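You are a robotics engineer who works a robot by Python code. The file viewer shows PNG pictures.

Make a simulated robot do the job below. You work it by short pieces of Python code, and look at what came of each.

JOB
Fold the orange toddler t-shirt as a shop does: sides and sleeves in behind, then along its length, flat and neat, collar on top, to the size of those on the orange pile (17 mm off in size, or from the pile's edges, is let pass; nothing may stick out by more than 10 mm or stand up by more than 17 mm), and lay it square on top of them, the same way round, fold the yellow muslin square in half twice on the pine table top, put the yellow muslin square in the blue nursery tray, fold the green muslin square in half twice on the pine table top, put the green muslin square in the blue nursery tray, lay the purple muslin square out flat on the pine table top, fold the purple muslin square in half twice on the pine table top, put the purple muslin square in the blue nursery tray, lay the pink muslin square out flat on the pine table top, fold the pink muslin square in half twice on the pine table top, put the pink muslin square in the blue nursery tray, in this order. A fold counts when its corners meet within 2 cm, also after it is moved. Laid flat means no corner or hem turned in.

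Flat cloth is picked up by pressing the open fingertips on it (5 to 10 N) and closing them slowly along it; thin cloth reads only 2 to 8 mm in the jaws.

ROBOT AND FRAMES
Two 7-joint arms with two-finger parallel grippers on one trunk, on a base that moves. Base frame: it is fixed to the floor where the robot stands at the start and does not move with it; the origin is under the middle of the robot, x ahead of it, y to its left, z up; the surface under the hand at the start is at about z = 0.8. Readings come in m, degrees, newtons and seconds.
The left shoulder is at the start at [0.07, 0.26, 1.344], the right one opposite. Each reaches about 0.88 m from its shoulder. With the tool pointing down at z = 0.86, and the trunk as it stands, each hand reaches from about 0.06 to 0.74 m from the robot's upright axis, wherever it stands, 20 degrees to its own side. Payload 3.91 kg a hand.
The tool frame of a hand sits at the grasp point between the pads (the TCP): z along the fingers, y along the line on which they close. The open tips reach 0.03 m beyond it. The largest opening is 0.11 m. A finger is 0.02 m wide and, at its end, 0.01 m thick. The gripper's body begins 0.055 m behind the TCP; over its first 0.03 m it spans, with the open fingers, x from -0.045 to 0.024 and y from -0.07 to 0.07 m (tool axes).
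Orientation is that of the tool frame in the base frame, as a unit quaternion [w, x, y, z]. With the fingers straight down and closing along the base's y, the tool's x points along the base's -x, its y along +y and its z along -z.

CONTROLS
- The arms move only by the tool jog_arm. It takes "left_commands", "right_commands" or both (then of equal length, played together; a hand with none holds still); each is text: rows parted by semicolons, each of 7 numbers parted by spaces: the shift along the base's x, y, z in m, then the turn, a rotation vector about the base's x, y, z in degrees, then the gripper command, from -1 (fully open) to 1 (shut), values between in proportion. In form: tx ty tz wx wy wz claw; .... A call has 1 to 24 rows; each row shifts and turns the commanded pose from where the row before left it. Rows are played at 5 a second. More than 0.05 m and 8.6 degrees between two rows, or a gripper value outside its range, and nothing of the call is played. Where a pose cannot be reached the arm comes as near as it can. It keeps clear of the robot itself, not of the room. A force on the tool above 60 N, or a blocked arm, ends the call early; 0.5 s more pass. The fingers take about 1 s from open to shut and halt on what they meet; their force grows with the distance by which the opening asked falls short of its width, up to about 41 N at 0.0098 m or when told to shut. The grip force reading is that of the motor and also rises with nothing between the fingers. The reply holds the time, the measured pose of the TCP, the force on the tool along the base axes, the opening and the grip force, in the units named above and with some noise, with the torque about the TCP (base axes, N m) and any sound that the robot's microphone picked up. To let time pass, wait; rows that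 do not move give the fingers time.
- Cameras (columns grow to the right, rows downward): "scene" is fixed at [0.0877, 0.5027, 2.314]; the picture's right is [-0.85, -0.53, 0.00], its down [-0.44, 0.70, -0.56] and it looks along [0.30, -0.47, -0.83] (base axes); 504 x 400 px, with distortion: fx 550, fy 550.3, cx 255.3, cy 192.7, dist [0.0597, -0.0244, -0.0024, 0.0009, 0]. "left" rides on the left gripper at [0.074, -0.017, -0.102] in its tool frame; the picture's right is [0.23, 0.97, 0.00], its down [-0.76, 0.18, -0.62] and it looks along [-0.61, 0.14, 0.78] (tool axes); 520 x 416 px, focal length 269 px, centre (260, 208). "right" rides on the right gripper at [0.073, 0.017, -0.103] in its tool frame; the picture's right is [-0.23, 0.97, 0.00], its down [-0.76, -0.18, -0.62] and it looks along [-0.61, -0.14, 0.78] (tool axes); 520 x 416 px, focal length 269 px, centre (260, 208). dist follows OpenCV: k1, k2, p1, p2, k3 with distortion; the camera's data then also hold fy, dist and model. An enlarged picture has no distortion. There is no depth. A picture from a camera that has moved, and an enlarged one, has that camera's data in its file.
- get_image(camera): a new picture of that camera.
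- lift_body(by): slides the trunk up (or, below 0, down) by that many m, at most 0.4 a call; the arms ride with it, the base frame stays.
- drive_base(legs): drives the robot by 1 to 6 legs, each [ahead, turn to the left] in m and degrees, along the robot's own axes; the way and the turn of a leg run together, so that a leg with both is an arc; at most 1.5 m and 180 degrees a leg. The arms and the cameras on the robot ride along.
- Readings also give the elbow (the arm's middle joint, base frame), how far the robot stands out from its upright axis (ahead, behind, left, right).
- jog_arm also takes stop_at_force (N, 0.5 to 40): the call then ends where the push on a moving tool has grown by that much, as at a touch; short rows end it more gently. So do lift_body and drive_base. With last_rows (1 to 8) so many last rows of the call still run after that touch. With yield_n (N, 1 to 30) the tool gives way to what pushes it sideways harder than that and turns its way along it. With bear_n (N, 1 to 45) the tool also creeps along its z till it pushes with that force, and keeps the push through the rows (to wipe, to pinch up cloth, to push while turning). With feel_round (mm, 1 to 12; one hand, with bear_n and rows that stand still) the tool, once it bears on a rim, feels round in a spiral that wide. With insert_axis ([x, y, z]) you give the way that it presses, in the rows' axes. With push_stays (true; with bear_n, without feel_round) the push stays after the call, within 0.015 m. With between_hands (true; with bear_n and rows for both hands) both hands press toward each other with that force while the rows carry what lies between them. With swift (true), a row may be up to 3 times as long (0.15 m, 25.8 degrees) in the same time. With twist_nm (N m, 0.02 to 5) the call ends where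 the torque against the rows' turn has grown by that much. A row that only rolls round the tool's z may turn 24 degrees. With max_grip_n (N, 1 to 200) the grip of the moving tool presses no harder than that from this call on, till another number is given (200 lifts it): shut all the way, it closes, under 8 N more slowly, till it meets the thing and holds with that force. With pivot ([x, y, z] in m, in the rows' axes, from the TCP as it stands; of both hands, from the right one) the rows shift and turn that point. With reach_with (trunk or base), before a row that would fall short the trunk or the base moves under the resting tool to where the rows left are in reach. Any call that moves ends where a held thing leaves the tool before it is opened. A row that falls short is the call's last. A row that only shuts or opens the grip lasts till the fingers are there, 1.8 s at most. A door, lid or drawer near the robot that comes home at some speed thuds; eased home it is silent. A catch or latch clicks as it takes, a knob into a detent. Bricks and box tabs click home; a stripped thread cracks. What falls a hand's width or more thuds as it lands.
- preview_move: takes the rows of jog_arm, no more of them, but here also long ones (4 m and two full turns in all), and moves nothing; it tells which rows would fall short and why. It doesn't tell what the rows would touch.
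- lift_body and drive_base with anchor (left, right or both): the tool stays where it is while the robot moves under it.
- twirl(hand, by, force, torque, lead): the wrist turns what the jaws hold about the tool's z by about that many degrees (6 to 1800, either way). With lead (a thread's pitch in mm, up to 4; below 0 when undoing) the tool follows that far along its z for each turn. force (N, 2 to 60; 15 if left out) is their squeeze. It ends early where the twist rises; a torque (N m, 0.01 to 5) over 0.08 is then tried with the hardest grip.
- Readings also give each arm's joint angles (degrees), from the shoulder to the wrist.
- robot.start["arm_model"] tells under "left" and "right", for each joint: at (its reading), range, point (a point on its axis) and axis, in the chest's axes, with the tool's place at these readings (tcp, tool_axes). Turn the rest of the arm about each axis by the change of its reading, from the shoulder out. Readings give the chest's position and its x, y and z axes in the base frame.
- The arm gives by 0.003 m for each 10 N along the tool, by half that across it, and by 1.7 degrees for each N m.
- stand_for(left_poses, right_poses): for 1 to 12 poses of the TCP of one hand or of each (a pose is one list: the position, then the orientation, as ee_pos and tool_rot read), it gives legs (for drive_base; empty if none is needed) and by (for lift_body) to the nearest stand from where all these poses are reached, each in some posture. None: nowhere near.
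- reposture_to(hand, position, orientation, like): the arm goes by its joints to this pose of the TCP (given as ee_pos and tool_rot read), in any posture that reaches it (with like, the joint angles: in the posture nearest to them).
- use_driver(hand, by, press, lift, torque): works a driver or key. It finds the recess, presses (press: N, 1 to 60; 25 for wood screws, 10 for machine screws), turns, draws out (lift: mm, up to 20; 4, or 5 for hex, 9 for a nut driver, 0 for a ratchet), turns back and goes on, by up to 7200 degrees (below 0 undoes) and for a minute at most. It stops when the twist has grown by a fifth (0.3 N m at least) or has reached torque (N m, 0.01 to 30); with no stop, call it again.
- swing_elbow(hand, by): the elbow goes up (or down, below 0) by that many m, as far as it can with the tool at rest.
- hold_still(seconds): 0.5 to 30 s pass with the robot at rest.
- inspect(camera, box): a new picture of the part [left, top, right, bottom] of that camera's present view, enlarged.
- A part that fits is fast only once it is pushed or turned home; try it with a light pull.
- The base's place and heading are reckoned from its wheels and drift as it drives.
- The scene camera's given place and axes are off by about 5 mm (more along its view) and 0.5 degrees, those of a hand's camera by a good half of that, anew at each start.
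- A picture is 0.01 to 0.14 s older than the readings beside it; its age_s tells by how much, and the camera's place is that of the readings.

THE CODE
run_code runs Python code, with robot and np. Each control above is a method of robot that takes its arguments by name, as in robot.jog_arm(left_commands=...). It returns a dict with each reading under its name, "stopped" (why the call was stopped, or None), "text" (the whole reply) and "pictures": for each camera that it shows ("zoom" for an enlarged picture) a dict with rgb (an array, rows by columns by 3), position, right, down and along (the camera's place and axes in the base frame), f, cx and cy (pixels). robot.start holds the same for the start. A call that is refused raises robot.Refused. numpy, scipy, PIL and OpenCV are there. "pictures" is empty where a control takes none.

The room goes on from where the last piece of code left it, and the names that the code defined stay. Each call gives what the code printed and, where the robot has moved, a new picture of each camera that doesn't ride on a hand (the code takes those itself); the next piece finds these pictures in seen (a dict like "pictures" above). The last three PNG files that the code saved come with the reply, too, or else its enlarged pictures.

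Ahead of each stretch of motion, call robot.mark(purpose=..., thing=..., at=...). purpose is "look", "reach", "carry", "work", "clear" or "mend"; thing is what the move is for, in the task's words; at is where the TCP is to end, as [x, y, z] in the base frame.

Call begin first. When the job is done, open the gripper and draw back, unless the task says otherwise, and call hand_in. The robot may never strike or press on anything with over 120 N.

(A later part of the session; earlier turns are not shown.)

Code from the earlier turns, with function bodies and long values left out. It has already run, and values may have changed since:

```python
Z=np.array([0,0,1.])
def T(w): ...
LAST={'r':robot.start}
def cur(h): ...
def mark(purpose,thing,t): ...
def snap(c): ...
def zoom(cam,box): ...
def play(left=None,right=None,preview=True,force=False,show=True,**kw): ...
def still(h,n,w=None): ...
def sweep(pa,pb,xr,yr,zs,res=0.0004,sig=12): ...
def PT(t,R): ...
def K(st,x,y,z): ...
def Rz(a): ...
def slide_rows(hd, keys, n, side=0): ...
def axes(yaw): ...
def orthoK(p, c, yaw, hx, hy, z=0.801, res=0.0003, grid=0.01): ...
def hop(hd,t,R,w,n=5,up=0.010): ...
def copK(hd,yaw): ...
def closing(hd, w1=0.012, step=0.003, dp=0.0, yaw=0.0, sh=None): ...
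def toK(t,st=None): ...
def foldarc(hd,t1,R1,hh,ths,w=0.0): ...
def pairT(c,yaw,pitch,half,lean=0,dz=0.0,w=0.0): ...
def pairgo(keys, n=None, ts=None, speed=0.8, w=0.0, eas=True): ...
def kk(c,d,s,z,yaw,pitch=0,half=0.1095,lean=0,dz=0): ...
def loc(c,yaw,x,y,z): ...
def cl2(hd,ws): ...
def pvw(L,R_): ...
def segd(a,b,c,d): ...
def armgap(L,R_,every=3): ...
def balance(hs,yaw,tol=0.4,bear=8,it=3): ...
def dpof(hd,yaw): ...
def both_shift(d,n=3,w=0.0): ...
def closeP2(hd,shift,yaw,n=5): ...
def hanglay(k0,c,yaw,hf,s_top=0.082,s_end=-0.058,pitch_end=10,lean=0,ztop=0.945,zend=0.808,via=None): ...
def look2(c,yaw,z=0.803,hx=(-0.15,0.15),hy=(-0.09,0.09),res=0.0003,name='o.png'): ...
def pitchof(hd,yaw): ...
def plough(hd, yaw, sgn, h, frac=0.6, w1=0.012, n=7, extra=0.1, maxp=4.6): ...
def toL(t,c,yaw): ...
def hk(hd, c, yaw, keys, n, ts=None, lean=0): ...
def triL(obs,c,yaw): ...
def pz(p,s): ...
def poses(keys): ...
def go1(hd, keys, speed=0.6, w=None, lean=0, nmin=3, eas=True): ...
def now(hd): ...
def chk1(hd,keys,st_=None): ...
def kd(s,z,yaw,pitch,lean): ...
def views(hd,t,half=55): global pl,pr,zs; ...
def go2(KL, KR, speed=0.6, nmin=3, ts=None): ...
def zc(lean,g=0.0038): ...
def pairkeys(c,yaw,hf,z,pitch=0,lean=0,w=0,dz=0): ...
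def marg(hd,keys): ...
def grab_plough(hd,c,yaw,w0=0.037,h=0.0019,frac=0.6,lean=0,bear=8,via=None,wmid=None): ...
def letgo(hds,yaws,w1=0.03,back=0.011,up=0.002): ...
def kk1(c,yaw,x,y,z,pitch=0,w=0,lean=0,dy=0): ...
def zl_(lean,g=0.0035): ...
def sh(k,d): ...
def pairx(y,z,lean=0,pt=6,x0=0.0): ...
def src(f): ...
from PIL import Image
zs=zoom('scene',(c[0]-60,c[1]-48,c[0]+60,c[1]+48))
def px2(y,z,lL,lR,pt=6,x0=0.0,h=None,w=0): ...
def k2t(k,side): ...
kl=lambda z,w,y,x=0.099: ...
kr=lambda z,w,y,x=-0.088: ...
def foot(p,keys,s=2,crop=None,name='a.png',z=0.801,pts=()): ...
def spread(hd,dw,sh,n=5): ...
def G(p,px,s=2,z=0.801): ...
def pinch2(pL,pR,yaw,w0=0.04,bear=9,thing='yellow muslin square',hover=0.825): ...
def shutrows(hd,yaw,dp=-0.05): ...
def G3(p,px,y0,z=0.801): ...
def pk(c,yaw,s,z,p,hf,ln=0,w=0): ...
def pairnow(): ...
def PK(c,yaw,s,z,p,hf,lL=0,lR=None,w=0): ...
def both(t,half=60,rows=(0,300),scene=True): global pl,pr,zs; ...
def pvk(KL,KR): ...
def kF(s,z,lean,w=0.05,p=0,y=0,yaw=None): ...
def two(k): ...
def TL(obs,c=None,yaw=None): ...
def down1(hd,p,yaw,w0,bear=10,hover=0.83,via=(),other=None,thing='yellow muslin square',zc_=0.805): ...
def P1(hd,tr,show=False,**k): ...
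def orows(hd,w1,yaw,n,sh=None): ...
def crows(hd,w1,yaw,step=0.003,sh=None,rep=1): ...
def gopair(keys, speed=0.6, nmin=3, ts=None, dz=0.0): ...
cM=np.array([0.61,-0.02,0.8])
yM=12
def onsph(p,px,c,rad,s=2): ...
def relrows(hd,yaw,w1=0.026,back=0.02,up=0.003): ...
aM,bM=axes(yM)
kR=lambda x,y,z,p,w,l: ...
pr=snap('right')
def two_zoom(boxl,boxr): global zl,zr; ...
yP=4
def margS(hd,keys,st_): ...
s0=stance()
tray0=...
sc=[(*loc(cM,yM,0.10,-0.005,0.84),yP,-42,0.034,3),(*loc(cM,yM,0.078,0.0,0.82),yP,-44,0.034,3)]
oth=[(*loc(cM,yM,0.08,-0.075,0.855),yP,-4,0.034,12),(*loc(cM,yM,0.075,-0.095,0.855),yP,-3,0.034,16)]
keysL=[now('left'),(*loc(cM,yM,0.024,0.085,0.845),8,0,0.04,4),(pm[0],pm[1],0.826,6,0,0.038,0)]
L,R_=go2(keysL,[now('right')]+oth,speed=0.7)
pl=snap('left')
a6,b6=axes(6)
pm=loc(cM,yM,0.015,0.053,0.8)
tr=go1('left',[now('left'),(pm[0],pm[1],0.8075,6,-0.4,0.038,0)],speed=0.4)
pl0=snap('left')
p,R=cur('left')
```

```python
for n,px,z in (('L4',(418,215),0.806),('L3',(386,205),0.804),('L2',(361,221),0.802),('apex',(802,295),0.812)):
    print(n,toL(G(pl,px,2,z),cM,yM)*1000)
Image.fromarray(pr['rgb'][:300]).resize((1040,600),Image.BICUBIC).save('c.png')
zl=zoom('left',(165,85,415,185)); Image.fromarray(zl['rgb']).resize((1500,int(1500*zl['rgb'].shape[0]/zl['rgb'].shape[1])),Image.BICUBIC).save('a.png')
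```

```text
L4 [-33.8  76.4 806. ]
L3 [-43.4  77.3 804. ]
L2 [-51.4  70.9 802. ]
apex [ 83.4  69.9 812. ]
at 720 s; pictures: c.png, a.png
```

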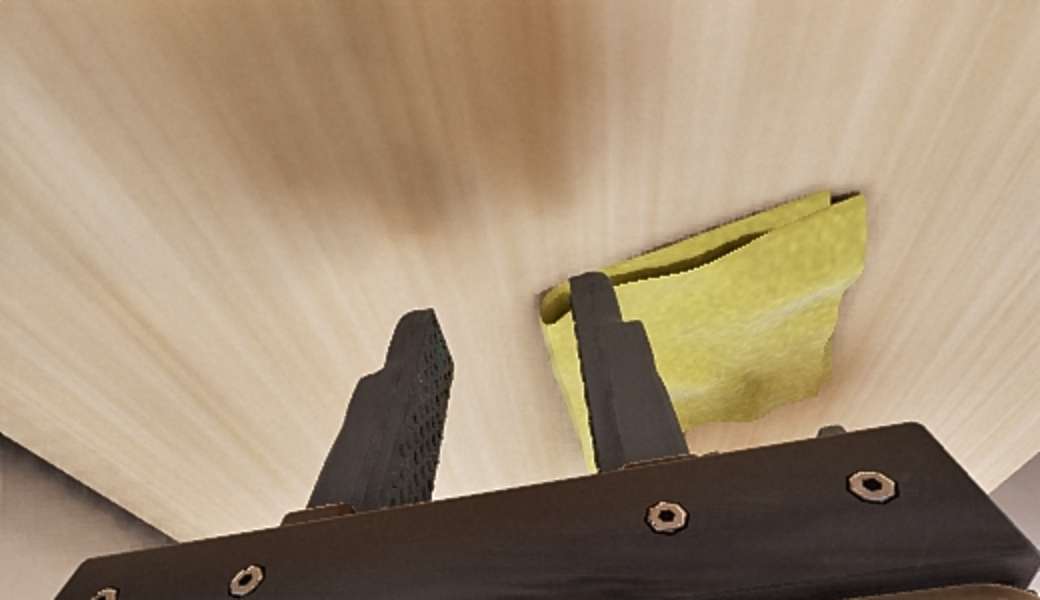

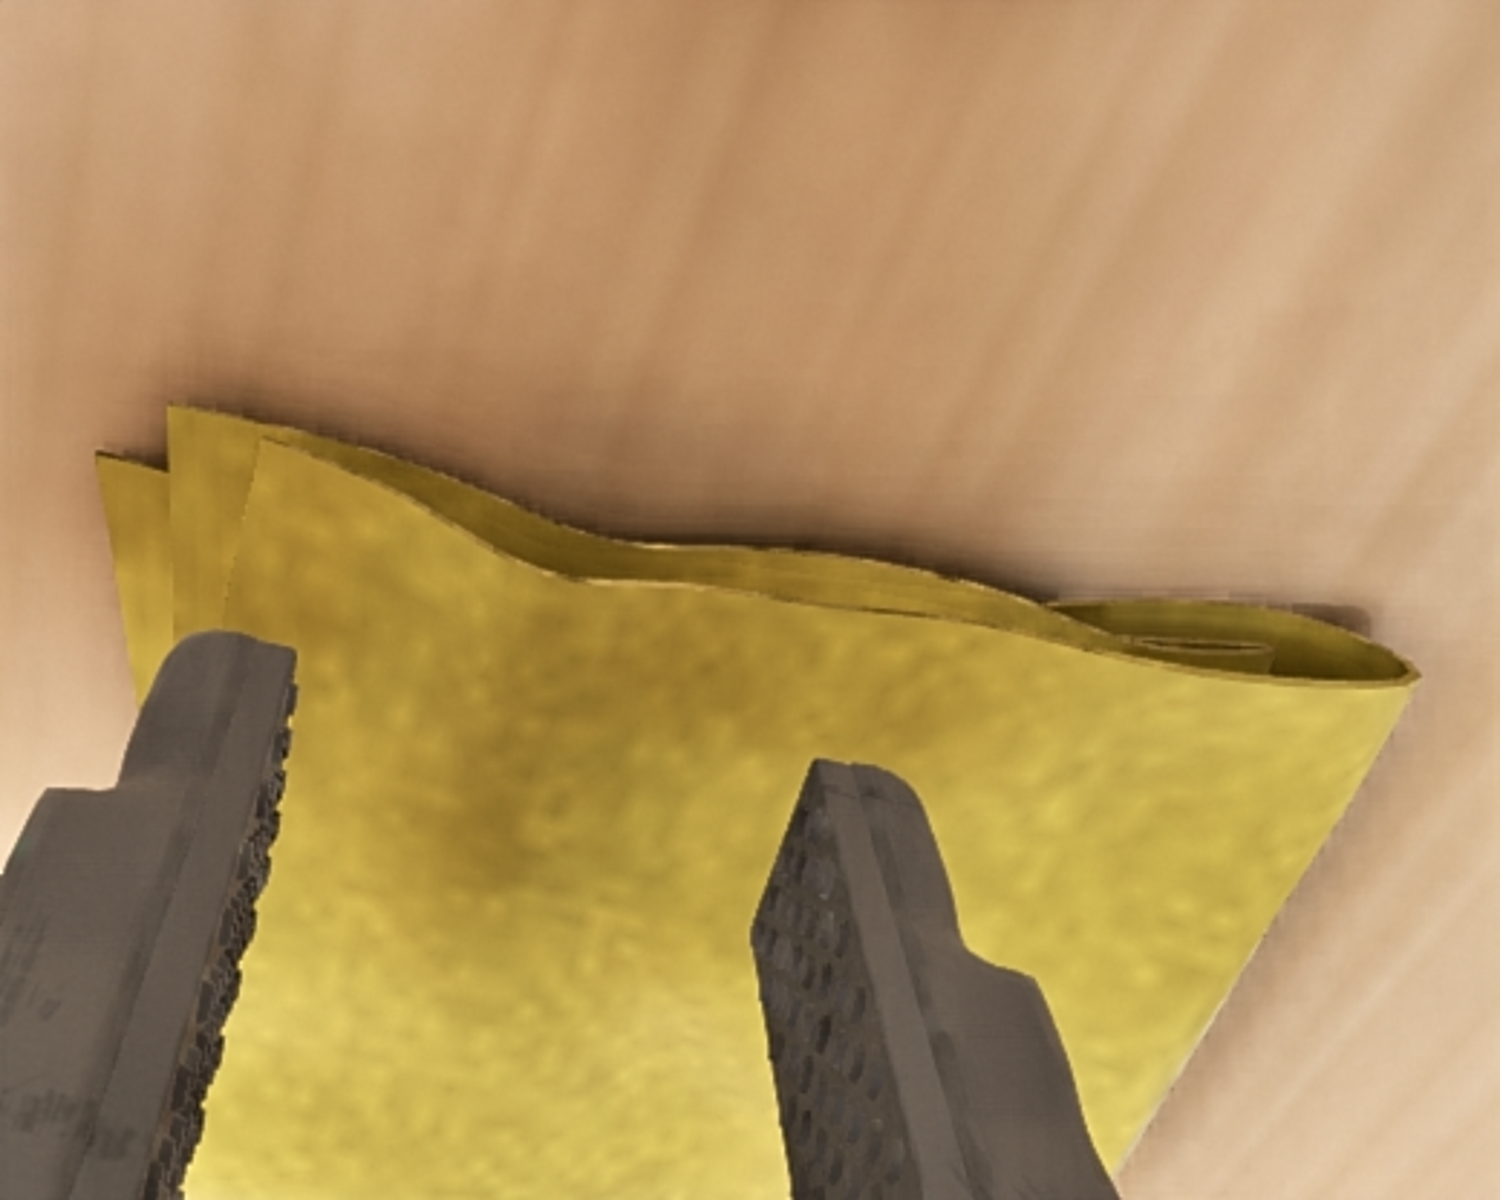

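```python
print('C',toL(G(pr,(548,323),2,0.812),cM,yM)*1000)
pinx,piny=-0.0475,0.059; wL=0.06
cl=loc(cM,yM,pinx,piny,0.8)-a6*0+(-aM)*(wL/2+0.005)
keysL=[now('left'),(cl[0]+0.01,cl[1],0.835,10,-1,0.055,0),(cl[0],cl[1],0.82,yM,-1.2,wL,0)]
keysR=[now('right'),(*loc(cM,yM,0.10,0.0,0.845),yM,0,0.015,11),(*loc(cM,yM,0.103,0.052,0.82),yM,0,0.0,10)]
L,R_=go2(keysL,keysR,speed=0.7); print(pvw(L,R_)); armgap(L,R_,2)
print(marg('right',[(*loc(cM,yM,0.103,0.052,0.806),yM,0,0.0,10),(*loc(cM,yM,0.072,0.052,0.806),yM,0,0.0,10)]))
```

```text
C [ 71.5 -49.8 812. ]
every row is in reach
0 wrist 0.216 fore 0.216 [  85.    2. -114.  107.  -67.  -11.  106.] [  83.   20. -107.   93.  -58.   -0.   70.]
2 wrist 0.198 fore 0.198 [  84.   -1. -115.  113.  -68.  -14.  117.] [  82.   10. -105.   84.  -63.   -2.   67.]
4 wrist 0.190 fore 0.184 [  82.   -2. -116.  115.  -69.  -16.  122.] [  79.   -0. -105.   73.  -64.   -2.   66.]
5 wrist 0.186 fore 0.177 [  81.   -2. -116.  114.  -69.  -17.  122.] [  78.   -3. -104.   70.  -64.   -3.   65.]
([19, 19], [62, 68])
at 720 s; pictures: scene
```

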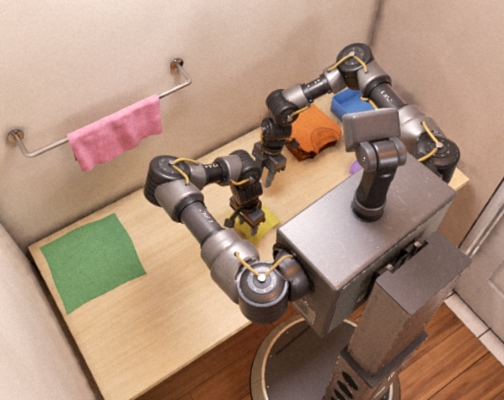

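```python
wL=0.08
cl=loc(cM,yM,pinx,piny,0.8)-aM*(wL/2+0.005)
keysL=[now('left'),(cl[0]+0.015,cl[1],0.835,10,-1,0.07,3),(cl[0],cl[1],0.82,yM,-0.8,wL,4)]
keysR=[now('right'),(*loc(cM,yM,0.10,0.0,0.845),yM,0,0.015,15),(*loc(cM,yM,0.101,0.054,0.82),yM,0,0.0,15)]
L,R_=go2(keysL,keysR,speed=0.6)
mark('mend','yellow muslin square',R_[-1][0])
play(L,R_)
both((0.63,0.0,0.81),half=45)
foot(pl,[(cl[0],cl[1],0.8,yM,0,wL,0)],3,(220,60,520,260),'a.png',z=0.802);
```

```text
t=722.3 stance [ 0.193 -0.035  4.706  1.271]
  l p [0.507 0.021 0.85 ] z [ 0.   -0.07 -1.  ] x [-0.21  0.98 -0.06] w 0.0787 g 0.0 F [ 0.8 -0.4  0. ] q [  81   -1 -117  118  -66  -22  123] elb [0.61 0.23 1.2 ]
  r p [0.699 0.046 0.849] z [-0.06  0.25 -0.97] x [ 0.19 -0.95 -0.26] w 0.0000 g 31.6 F [-0.1  0.1 -0.4] q [  82    0 -114   76  -51    3   71] elb [ 0.65 -0.23  1.21]
at 722 s; pictures: scene, c.png, b.png, a.png
```

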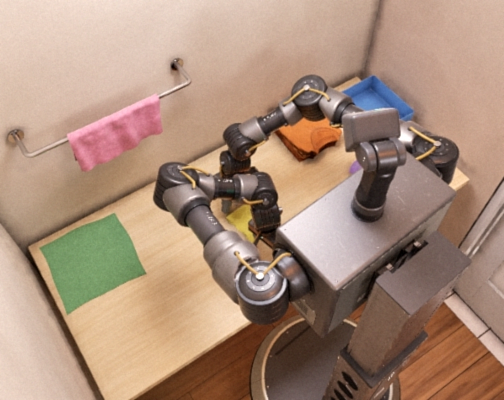

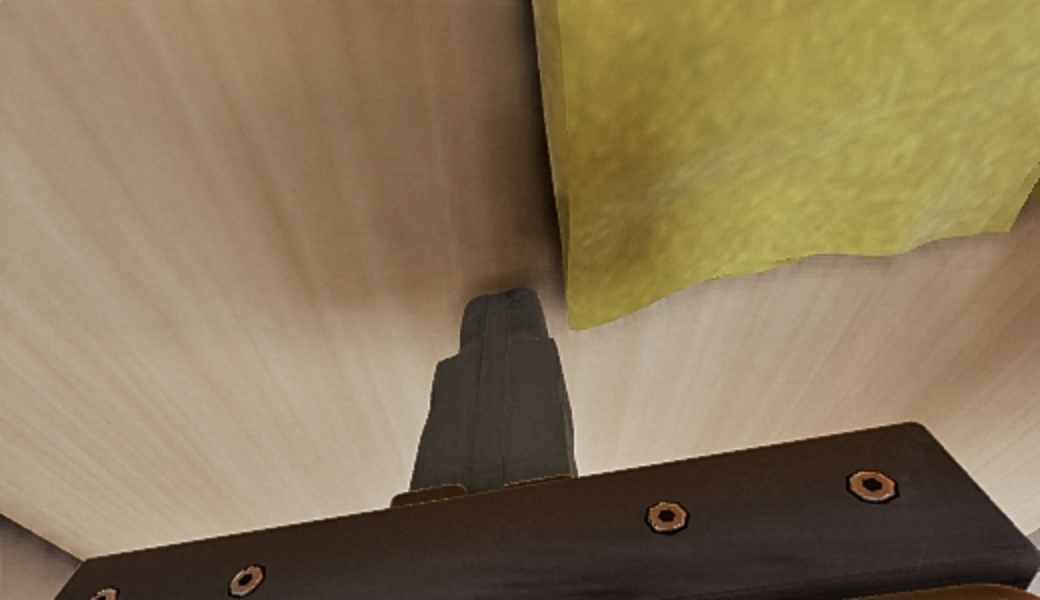

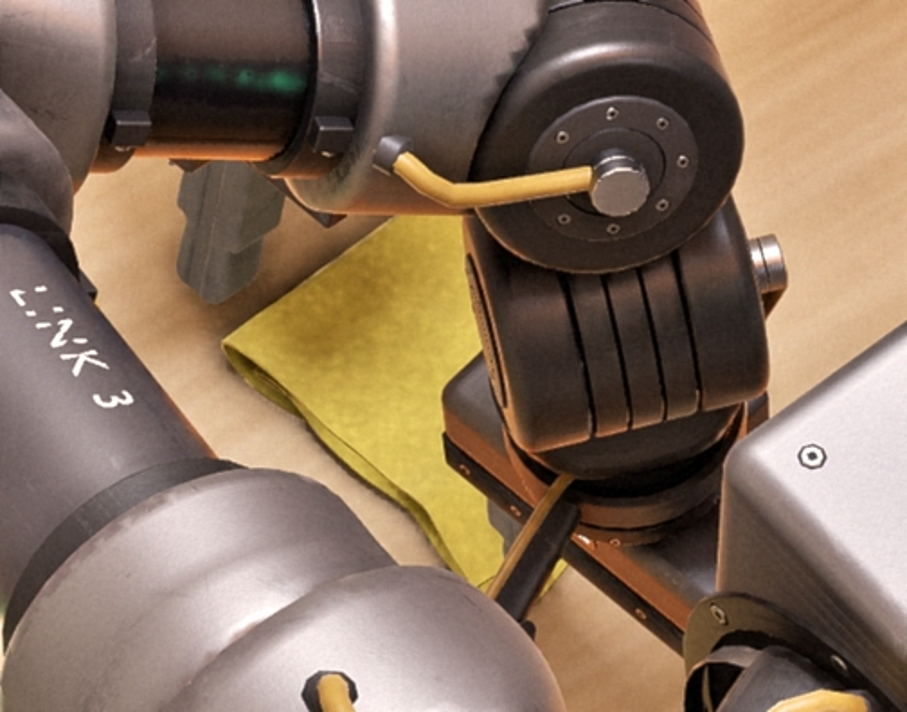

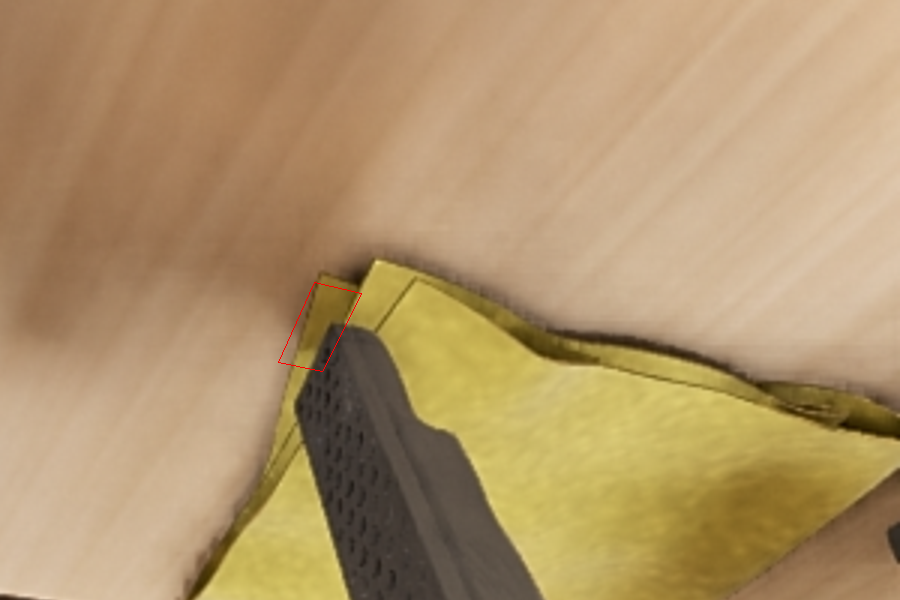

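```python
cl=cl+aM*0.001-bM*0.002
keysL=[now('left'),(cl[0],cl[1],0.8045,yM,-0.9,wL,4)]
keysR=[now('right'),(*loc(cM,yM,0.098,0.054,0.8048),yM,0,0.0,15)]
L,R_=go2(keysL,keysR,speed=0.4); play(L,R_,show=False)
r=P1('left',still('left',3),bear_n=4); print(np.round(now('left'),4),T(r['left_ft_force']).round(1),copK('left',yM))
tr=go1('right',[now('right'),(*loc(cM,yM,0.073,0.055,0.8048),yM,0,0.0,15)],speed=0.12); print(len(tr))
mark('mend','yellow muslin square',tr[-1][0])
r=P1('right',tr,show=True)
both(None,scene=False)
Image.fromarray(pl['rgb'][100:270,280:520]).resize((1200,850),Image.BICUBIC).save('a.png')
```

```text
[ 0.509  0.017  0.803 11.954 -0.792  0.08   4.076] [-0.  -0.7  4.6] [0.029 0.034]
6
t=725.7 stance [ 0.193 -0.035  4.706  1.27 ]
  l p [0.509 0.019 0.833] z [ 0.   -0.07 -1.  ] x [-0.21  0.98 -0.07] w 0.0785 g 0.0 F [-0.3 -0.5  5.6] q [  79    0 -118  115  -65  -23  120] elb [0.61 0.23 1.18]
  r p [0.672 0.041 0.834] z [-0.05  0.25 -0.97] x [ 0.2  -0.94 -0.26] w 0.0000 g 31.7 F [ 0.1  0.3 -0.3] q [  80    1 -113   81  -51   -2   72] elb [ 0.65 -0.23  1.19]
at 726 s; pictures: scene, c.png, a.png
```

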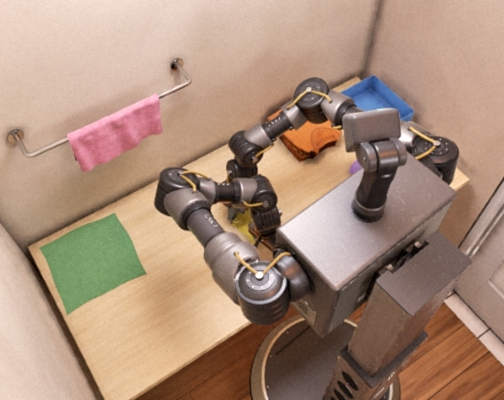

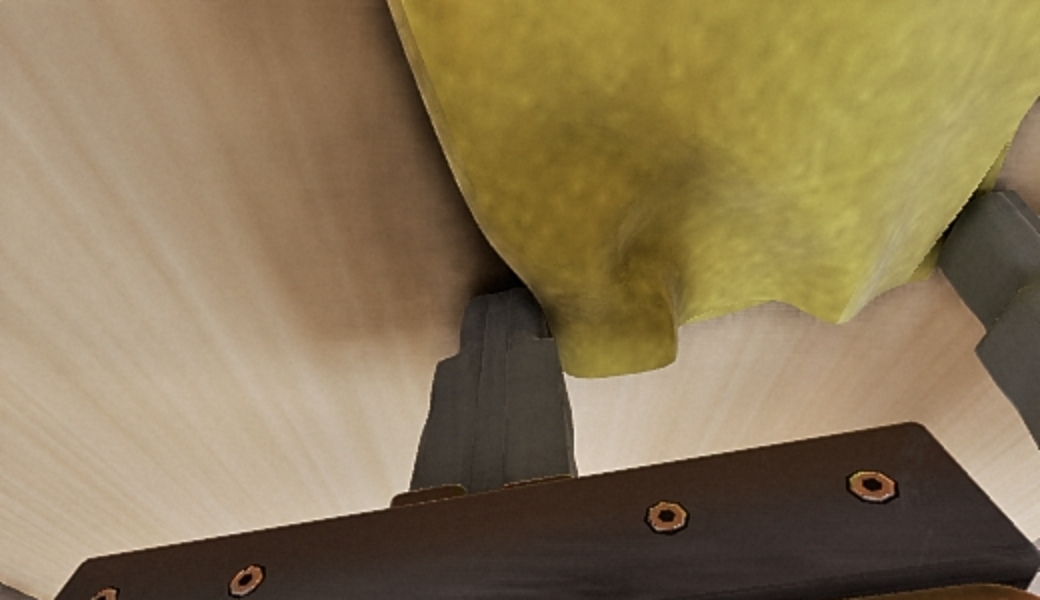

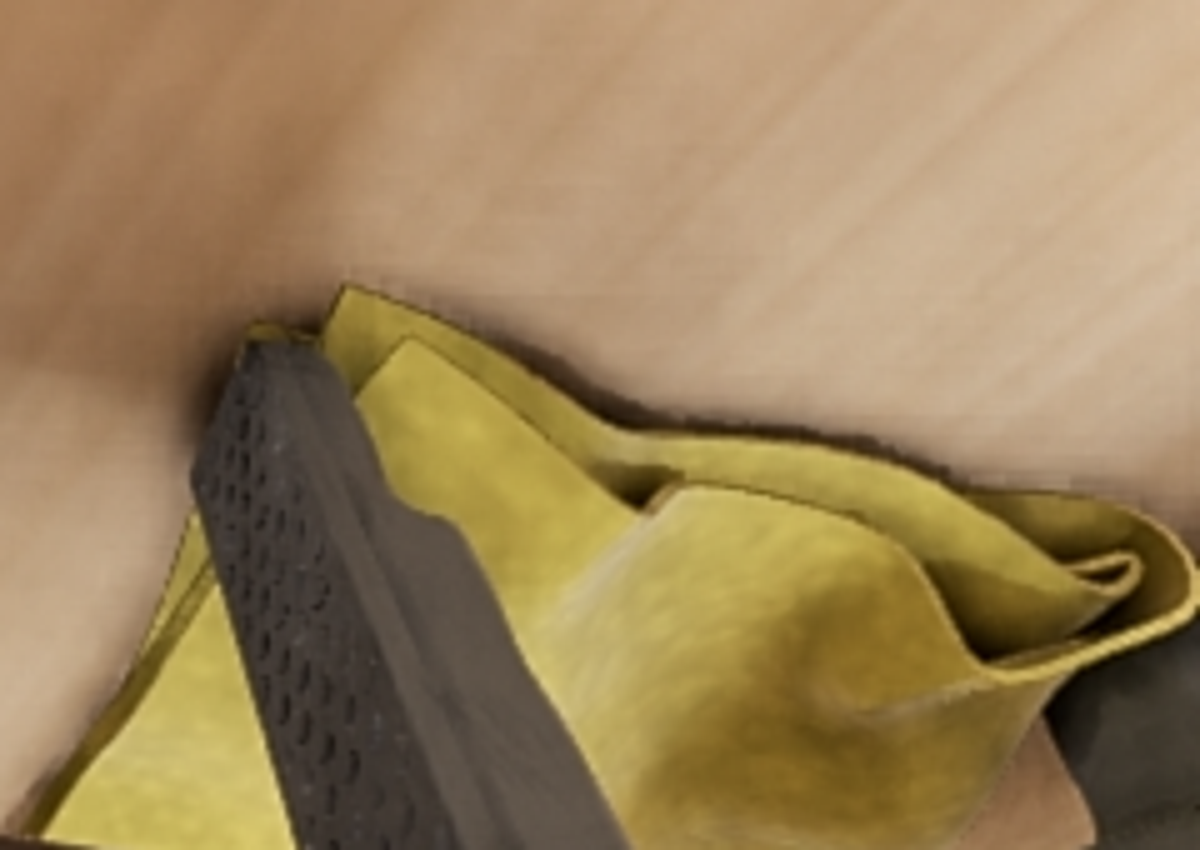

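```python
yP=6; aP,bP=axes(yP)
nl=now('left')
kl_=(*loc(cM,yM,0.035,0.19,0.865),yM,0,0.07,16)
keysL=[nl,(nl[0],nl[1],0.806,yM,-0.8,wL,4),(*loc(cM,yM,-0.085,0.09,0.84),yM,0,0.078,9),(*loc(cM,yM,-0.02,0.17,0.862),yM,0,0.072,15),kl_]
keysR=[now('right'),(*loc(cM,yM,0.10,0.054,0.806),yM,0,0.0,15),(*loc(cM,yM,0.098,0.045,0.835),10,0,0.012,12),(*loc(cM,yM,0.075,0.02,0.84),7,-1,0.03,4),(*loc(cM,yM,0.066,0.011,0.832),yP,-2,0.036,0)]
L,R_=go2(keysL,keysR,speed=0.55,ts=[0,0.2,0.45,0.8,1]); print(len(L),pvw(L,R_))
mark('reach','yellow muslin square',R_[-1][0])
r=play(L,R_)
both((0.63,0.0,0.81),half=42)
zl=zoom('left',(150,170,320,290)); Image.fromarray(zl['rgb']).resize((1040,int(1040*zl['rgb'].shape[0]/zl['rgb'].shape[1])),Image.BICUBIC).save('a.png')
```

```text
17 every row is in reach
t=729.8 stance [ 0.193 -0.035  4.706  1.271]
  l p [0.603 0.181 0.893] z [ 0.05 -0.27 -0.96] x [-0.21  0.94 -0.27] w 0.0695 g 0.0 F [ 0.7 -0.6 -0.1] q [  86   38 -113  119  -52  -13   83] elb [0.54 0.46 1.24]
  r p [0.673 0.005 0.861] z [-0.04 -0.01 -1.  ] x [ 0.1  -0.99  0.  ] w 0.0370 g 0.0 F [-0.4  0.1  0. ] q [  85   -4 -115   81  -65    2   84] elb [ 0.65 -0.2   1.23]
at 730 s; pictures: scene, c.png, b.png, a.png
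```

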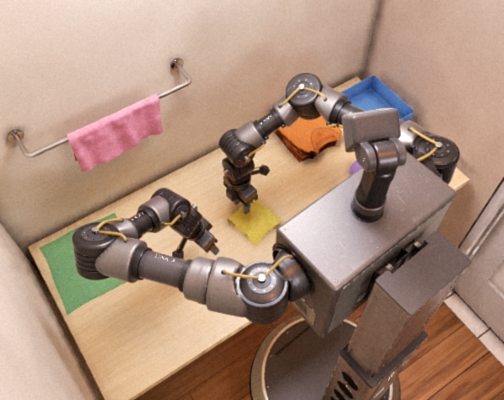

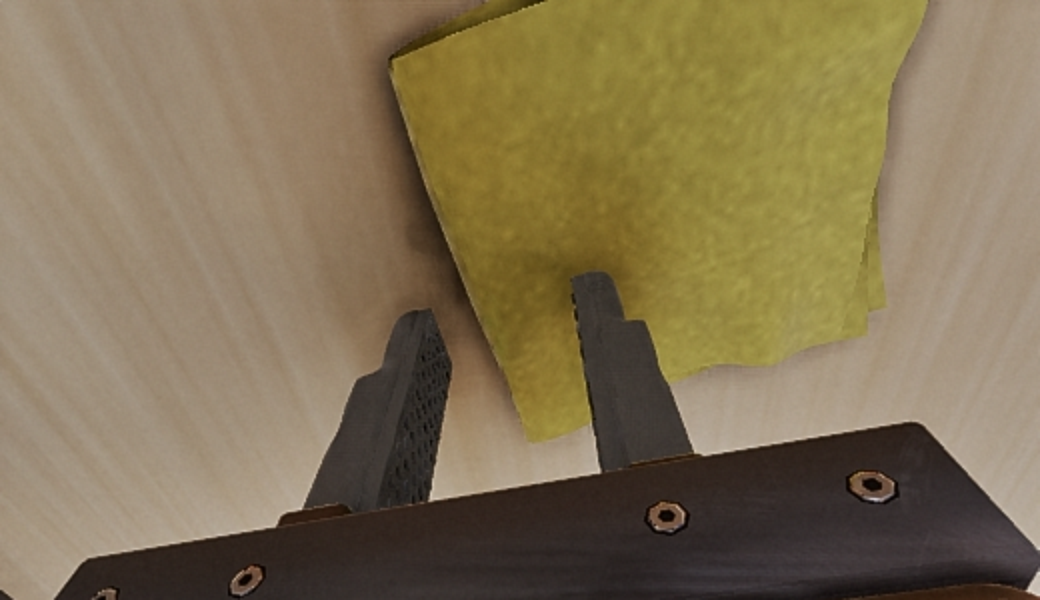

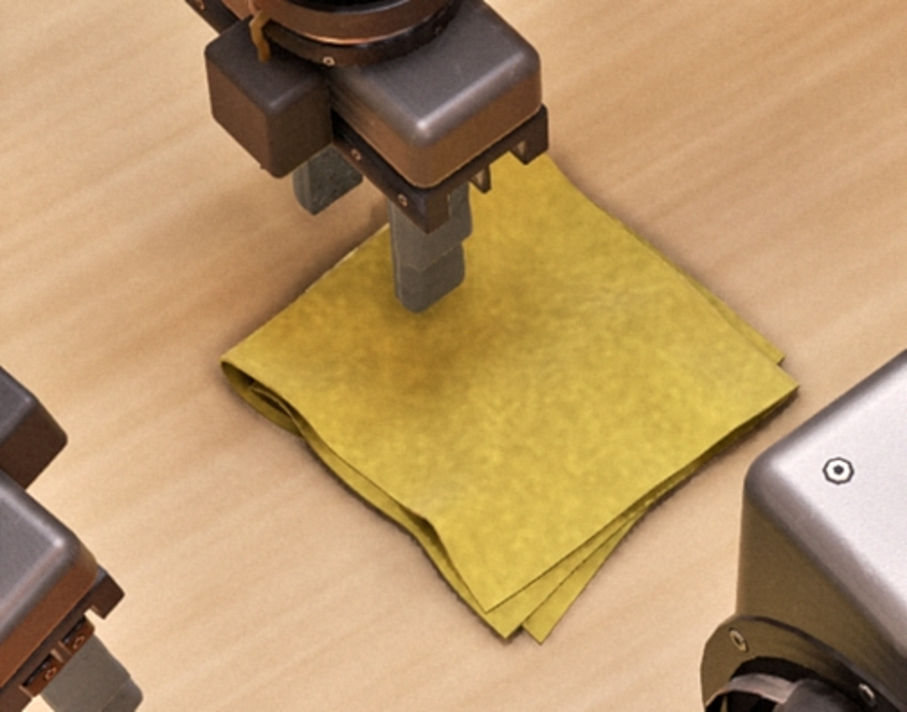

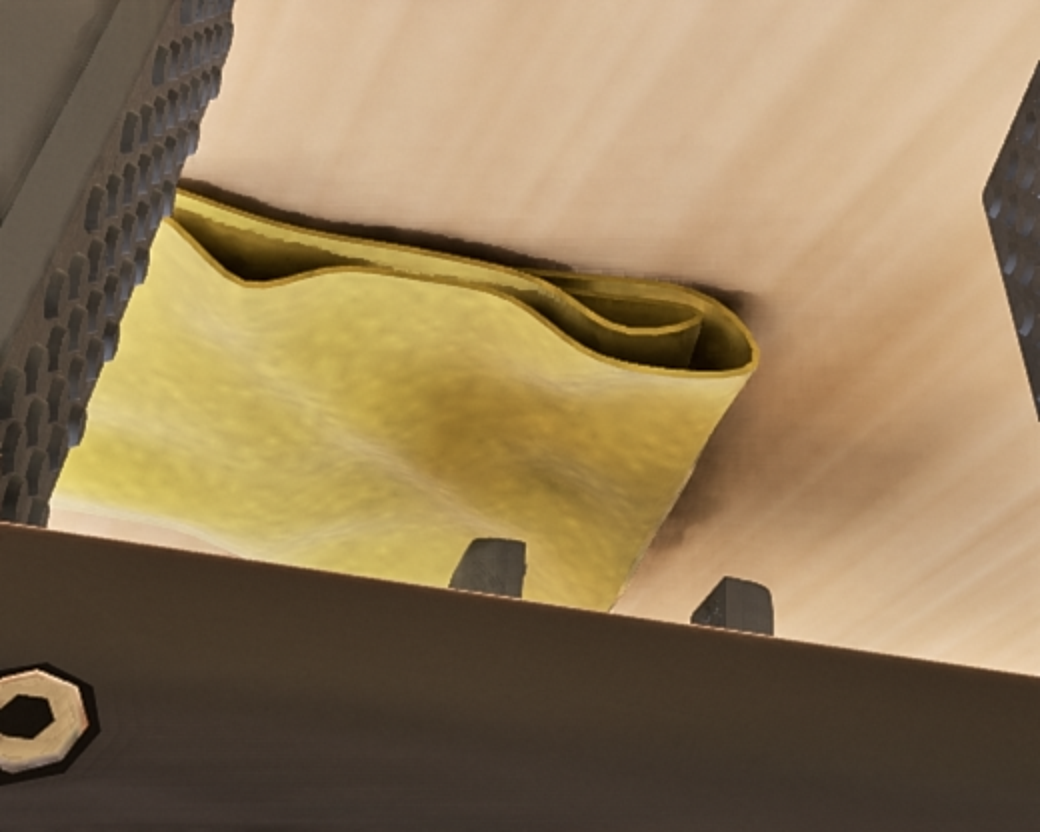

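```python
for n,px,pxs,z in (('L4',(843,337),(486,611),0.805),('L3',(866,335),(507,639),0.804),('L2',(885,306),(541,643),0.802),('ridge',(772,365),(428,516),0.815),('apex',(533,443),(221,361),0.812)):
    print(n,toL(G(pr,px,2,z),cM,yM)*1000,TL([(pr,px,2),(zs,pxs,1.8)],cM,yM))
print('apex',TL([(pr,(533,443),2),(zl,(757,362),2)],cM,yM),'ridge',TL([(pr,(772,365),2),(zl,(248,288),2)],cM,yM))
print('C',toL(G(pr,(393,62),2,0.812),cM,yM)*1000,'mid',toL(G(pr,(465,290),2,0.812),cM,yM)*1000)
```

```text
L4 [-35.9  68.9 805. ] (array([-37.7,  68.9, 803.7]), [0.0015, 0.0015])
L3 [-44.1  71.7 804. ] (array([-47.1,  71.4, 802.1]), [0.0026, 0.0026])
L2 [-50.9  63.5 802. ] (array([-54.4,  64.2, 799. ]), [0.0023, 0.0023])
ridge [ -8.4  63.9 815. ] (array([ -8.6,  62.4, 816.2]), [0.0008, 0.0008])
apex [ 77.6  70.  812. ] (array([ 75.1,  66.5, 815.1]), [0.0019, 0.0019])
apex (array([ 77.2,  69.6, 812.4]), [0.0003, 0.0003]) ridge (array([ -8.9,  65.3, 813.1]), [0.0001, 0.0001])
C [ 71.  -53.7 812. ] mid [ 77.6   5.  812. ]
at 730 s; pictures: none, as the robot has not moved
```

```python
yP=8; aP,bP=axes(yP)
pc=loc(cM,yM,0.0655,0.010,0.8); h_=0.0026; p0=-np.degrees(np.arcsin(h_/0.045))
tr=go1('right',[now('right'),(pc[0],pc[1],0.82,yP,p0,0.035,0),(pc[0],pc[1],0.8058,yP,p0,0.035,0)],speed=0.4)
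mark('reach','yellow muslin square',tr[-1][0])
P1('right',tr); P1('right',still('right',3),bear_n=9)
print(np.round(now('right'),4),T(LAST['r']['right_ft_force']).round(1),copK('right',yP))
if copK('right',yP)[0]<-0.008:
    tr=plough('right',yP,-1,h_,frac=1.0,w1=0.014,n=7,extra=0.0,maxp=9)
    r=P1('right',tr,bear_n=9,show=True); print(np.round(now('right'),4),copK('right',yP))
both((0.63,0.0,0.81),half=42)
zl=zoom('left',(150,170,320,290)); Image.fromarray(zl['rgb']).resize((1040,int(1040*zl['rgb'].shape[0]/zl['rgb'].shape[1])),Image.BICUBIC).save('a.png')
```

```text
[ 0.672  0.004  0.802  7.81  -3.119  0.035  0.048] [ 0.8  0.9 11.7] [-0.013 -0.007]
t=733.4 stance [ 0.193 -0.035  4.706  1.27 ]
  l p [0.603 0.181 0.893] z [ 0.05 -0.27 -0.96] x [-0.21  0.94 -0.27] w 0.0695 g 0.0 F [ 0.7 -0.6  0.1] q [  86   37 -113  119  -52  -13   83] elb [0.54 0.46 1.24]
  r p [0.666 0.003 0.833] z [-0.1  -0.01 -0.99] x [ 0.14 -0.99 -0.  ] w 0.0148 g 4.7 F [2.2 0.1 9.4] q [  82   -5 -116   75  -64    4   78] elb [ 0.65 -0.2   1.2 ]
[ 0.663  0.003  0.803  7.885 -5.917  0.014  0.145] [-0.001 -0.002]
at 733 s; pictures: scene, c.png, b.png, a.png
```

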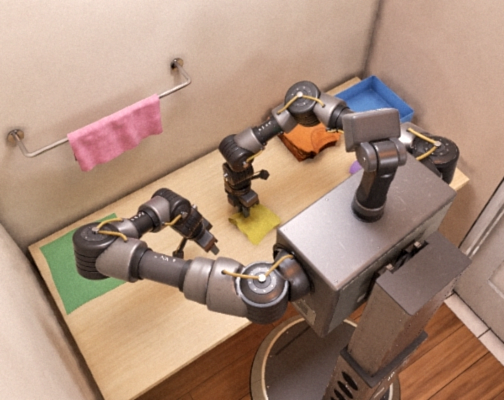

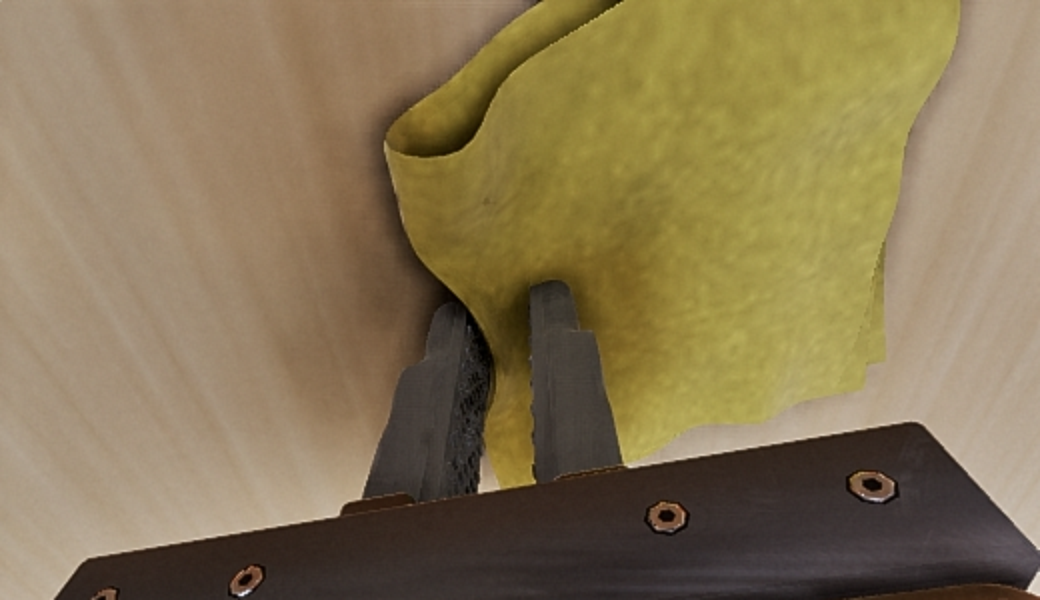

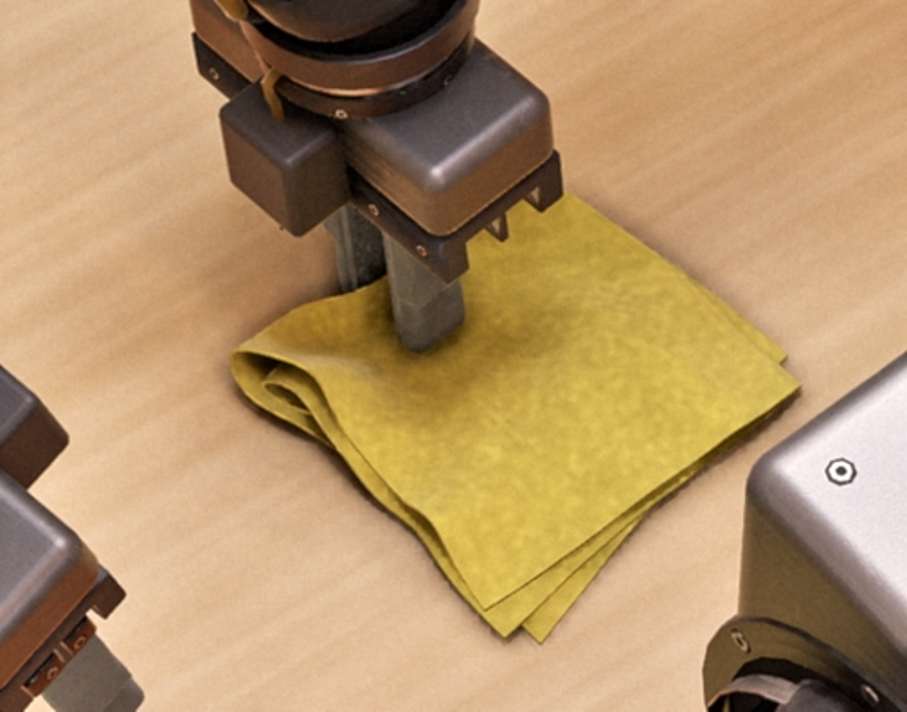

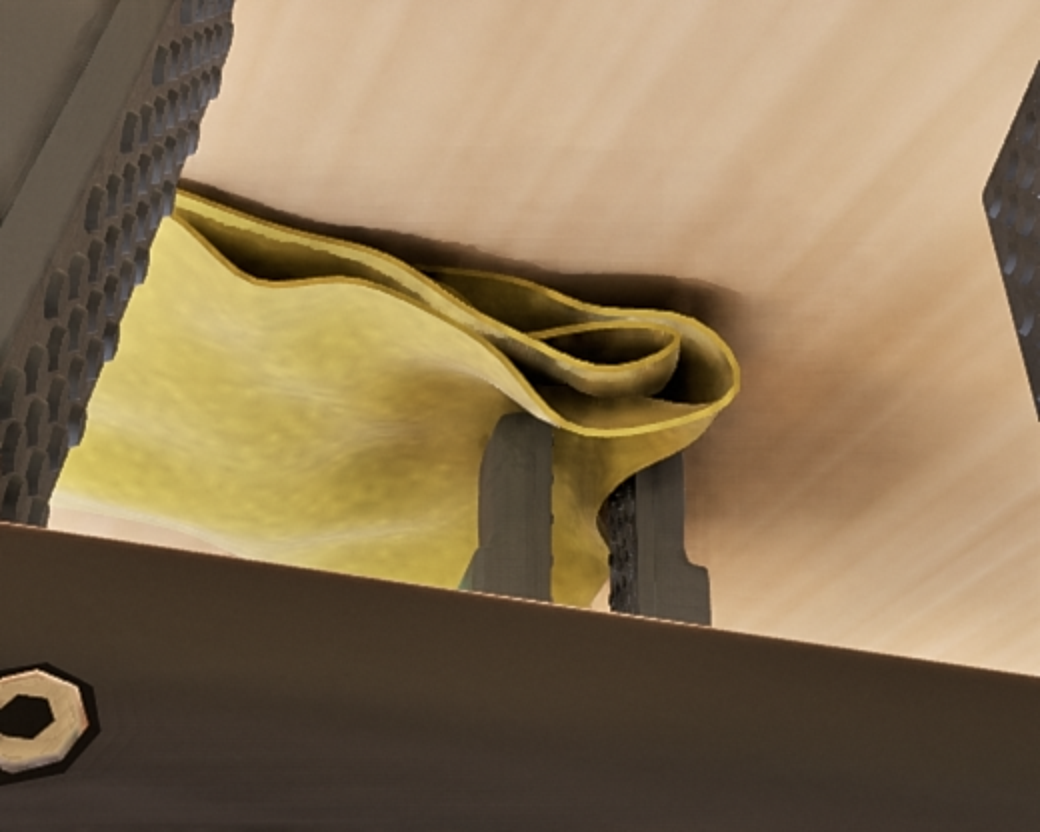

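```python
k=now('right')
def kk_(k,d,dp,w,a): return k2t((k[0]-a[0]*d,k[1]-a[1]*d,k[2],k[3],k[4]+dp,w,k[6]),1)
tr=[kk_(k,0.0012,1.0,0.0115,aP),kk_(k,0.0035,1.5,0.0,aP),kk_(k,0.0043,1.5,0.0,aP)]
r=P1('right',tr,bear_n=9,show=True); print(np.round(now('right'),4),copK('right',yP))
both((0.63,0.0,0.81),half=42)
zl=zoom('left',(150,170,320,290)); Image.fromarray(zl['rgb']).resize((1040,int(1040*zl['rgb'].shape[0]/zl['rgb'].shape[1])),Image.BICUBIC).save('a.png')
```

```text
t=734.5 stance [ 0.193 -0.035  4.706  1.27 ]
  l p [0.603 0.181 0.893] z [ 0.05 -0.27 -0.96] x [-0.21  0.94 -0.27] w 0.0695 g 0.2 F [ 0.7 -0.5 -0.1] q [  86   37 -113  119  -52  -13   83] elb [0.54 0.46 1.24]
  r p [0.661 0.002 0.834] z [-0.07 -0.01 -1.  ] x [ 0.14 -0.99 -0.  ] w 0.0068 g 17.7 F [ 2.7  0.4 10.2] q [  82   -4 -116   78  -64    1   80] elb [ 0.65 -0.2   1.2 ]
[ 0.659  0.002  0.804  7.816 -4.287  0.     0.209] [-0.003  0.002]
at 735 s; pictures: scene, c.png, b.png, a.png
```

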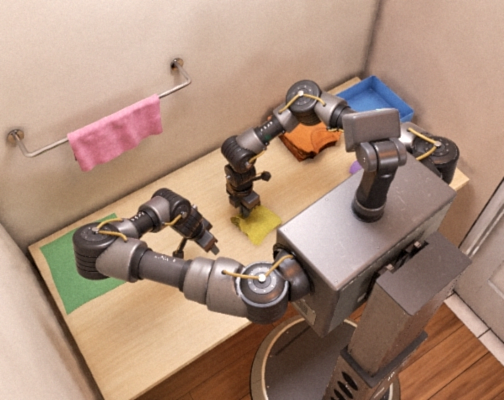

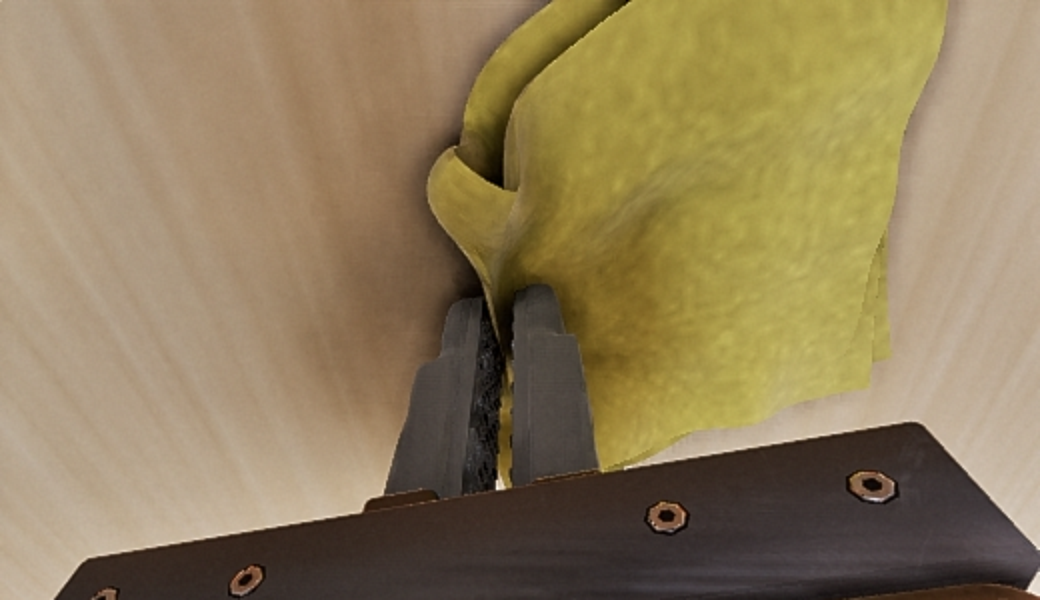

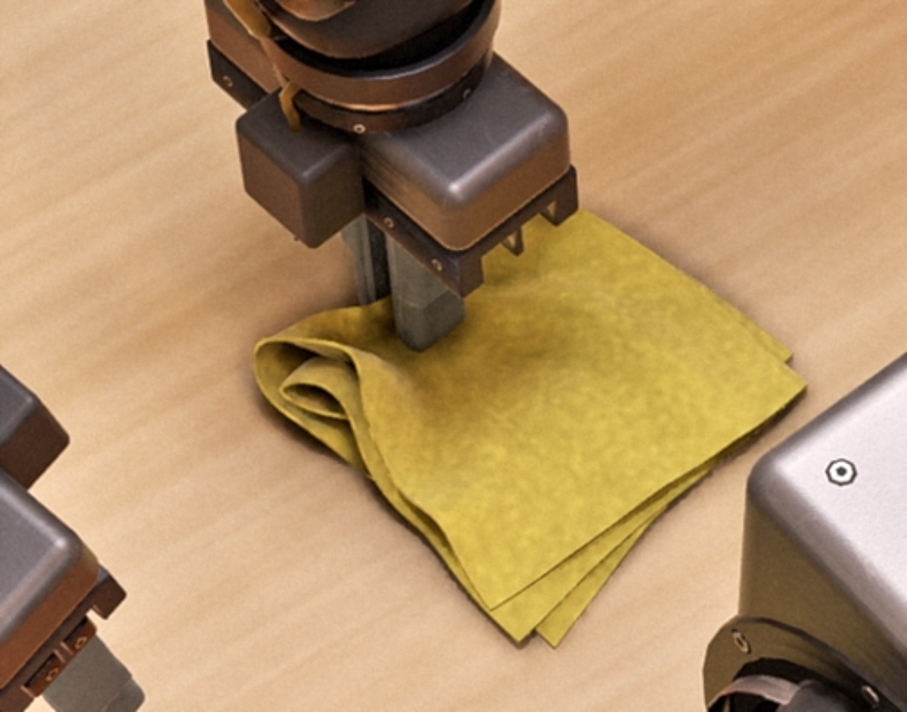

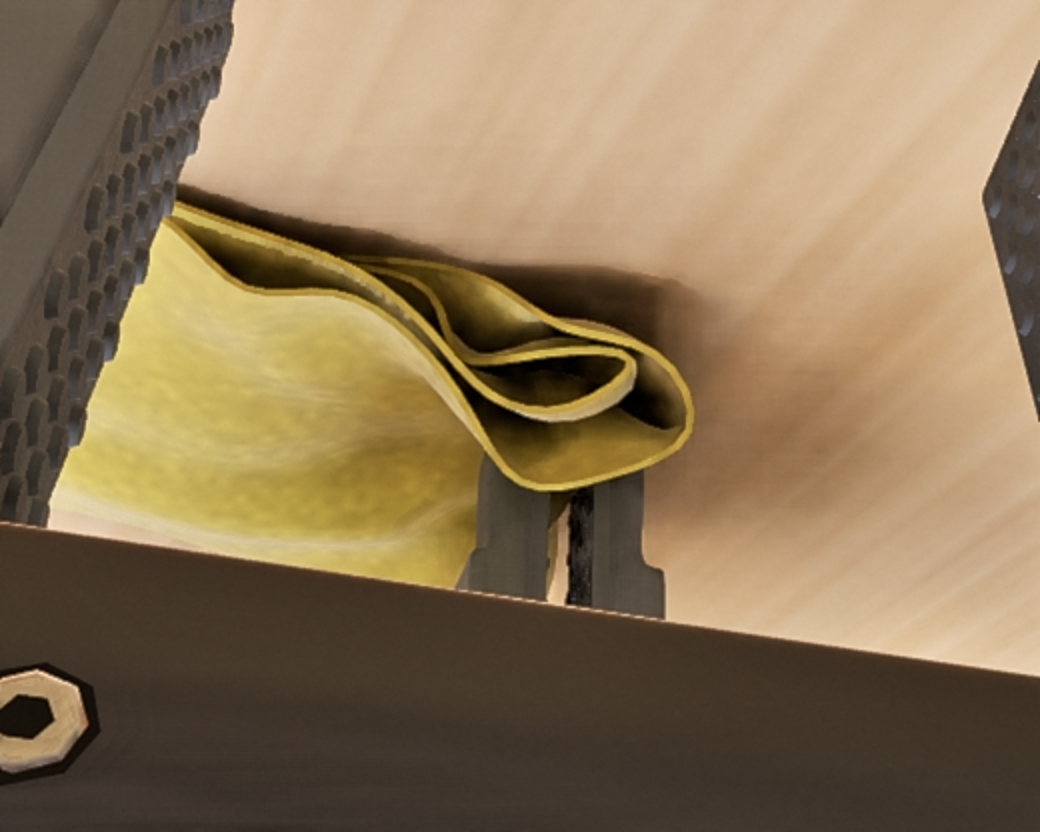

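```python
k=now('right')
keys=[k,(k[0]-aP[0]*0.005,k[1]-aP[1]*0.005,0.83,yP,-6,0,0),(k[0]-aP[0]*0.025,k[1]-aP[1]*0.025,0.875,yP,-5,0,0),(k[0]-aP[0]*0.035,k[1]-aP[1]*0.035-0.01,0.925,yP-2,0,0,0)]
tr=go1('right',keys,speed=0.45)
mark('carry','yellow muslin square',tr[-1][0])
r=P1('right',tr,show=True)
both((0.62,-0.01,0.88),half=42,rows=(0,416))
```

```text
t=737.2 stance [ 0.193 -0.035  4.706  1.273]
  l p [0.603 0.181 0.892] z [ 0.05 -0.27 -0.96] x [-0.21  0.94 -0.27] w 0.0695 g 0.1 F [ 0.7 -0.3  0. ] q [  86   37 -114  119  -52  -13   83] elb [0.54 0.46 1.24]
  r p [ 0.622 -0.013  0.95 ] z [-0.01 -0.   -1.  ] x [ 0.11 -0.99  0.  ] w 0.0023 g 40.8 F [-0.2  0.1 -0.2] q [  95    0 -110  104  -70    1  102] elb [ 0.66 -0.23  1.3 ]
at 738 s; pictures: scene, a.png, c.png, b.png
```

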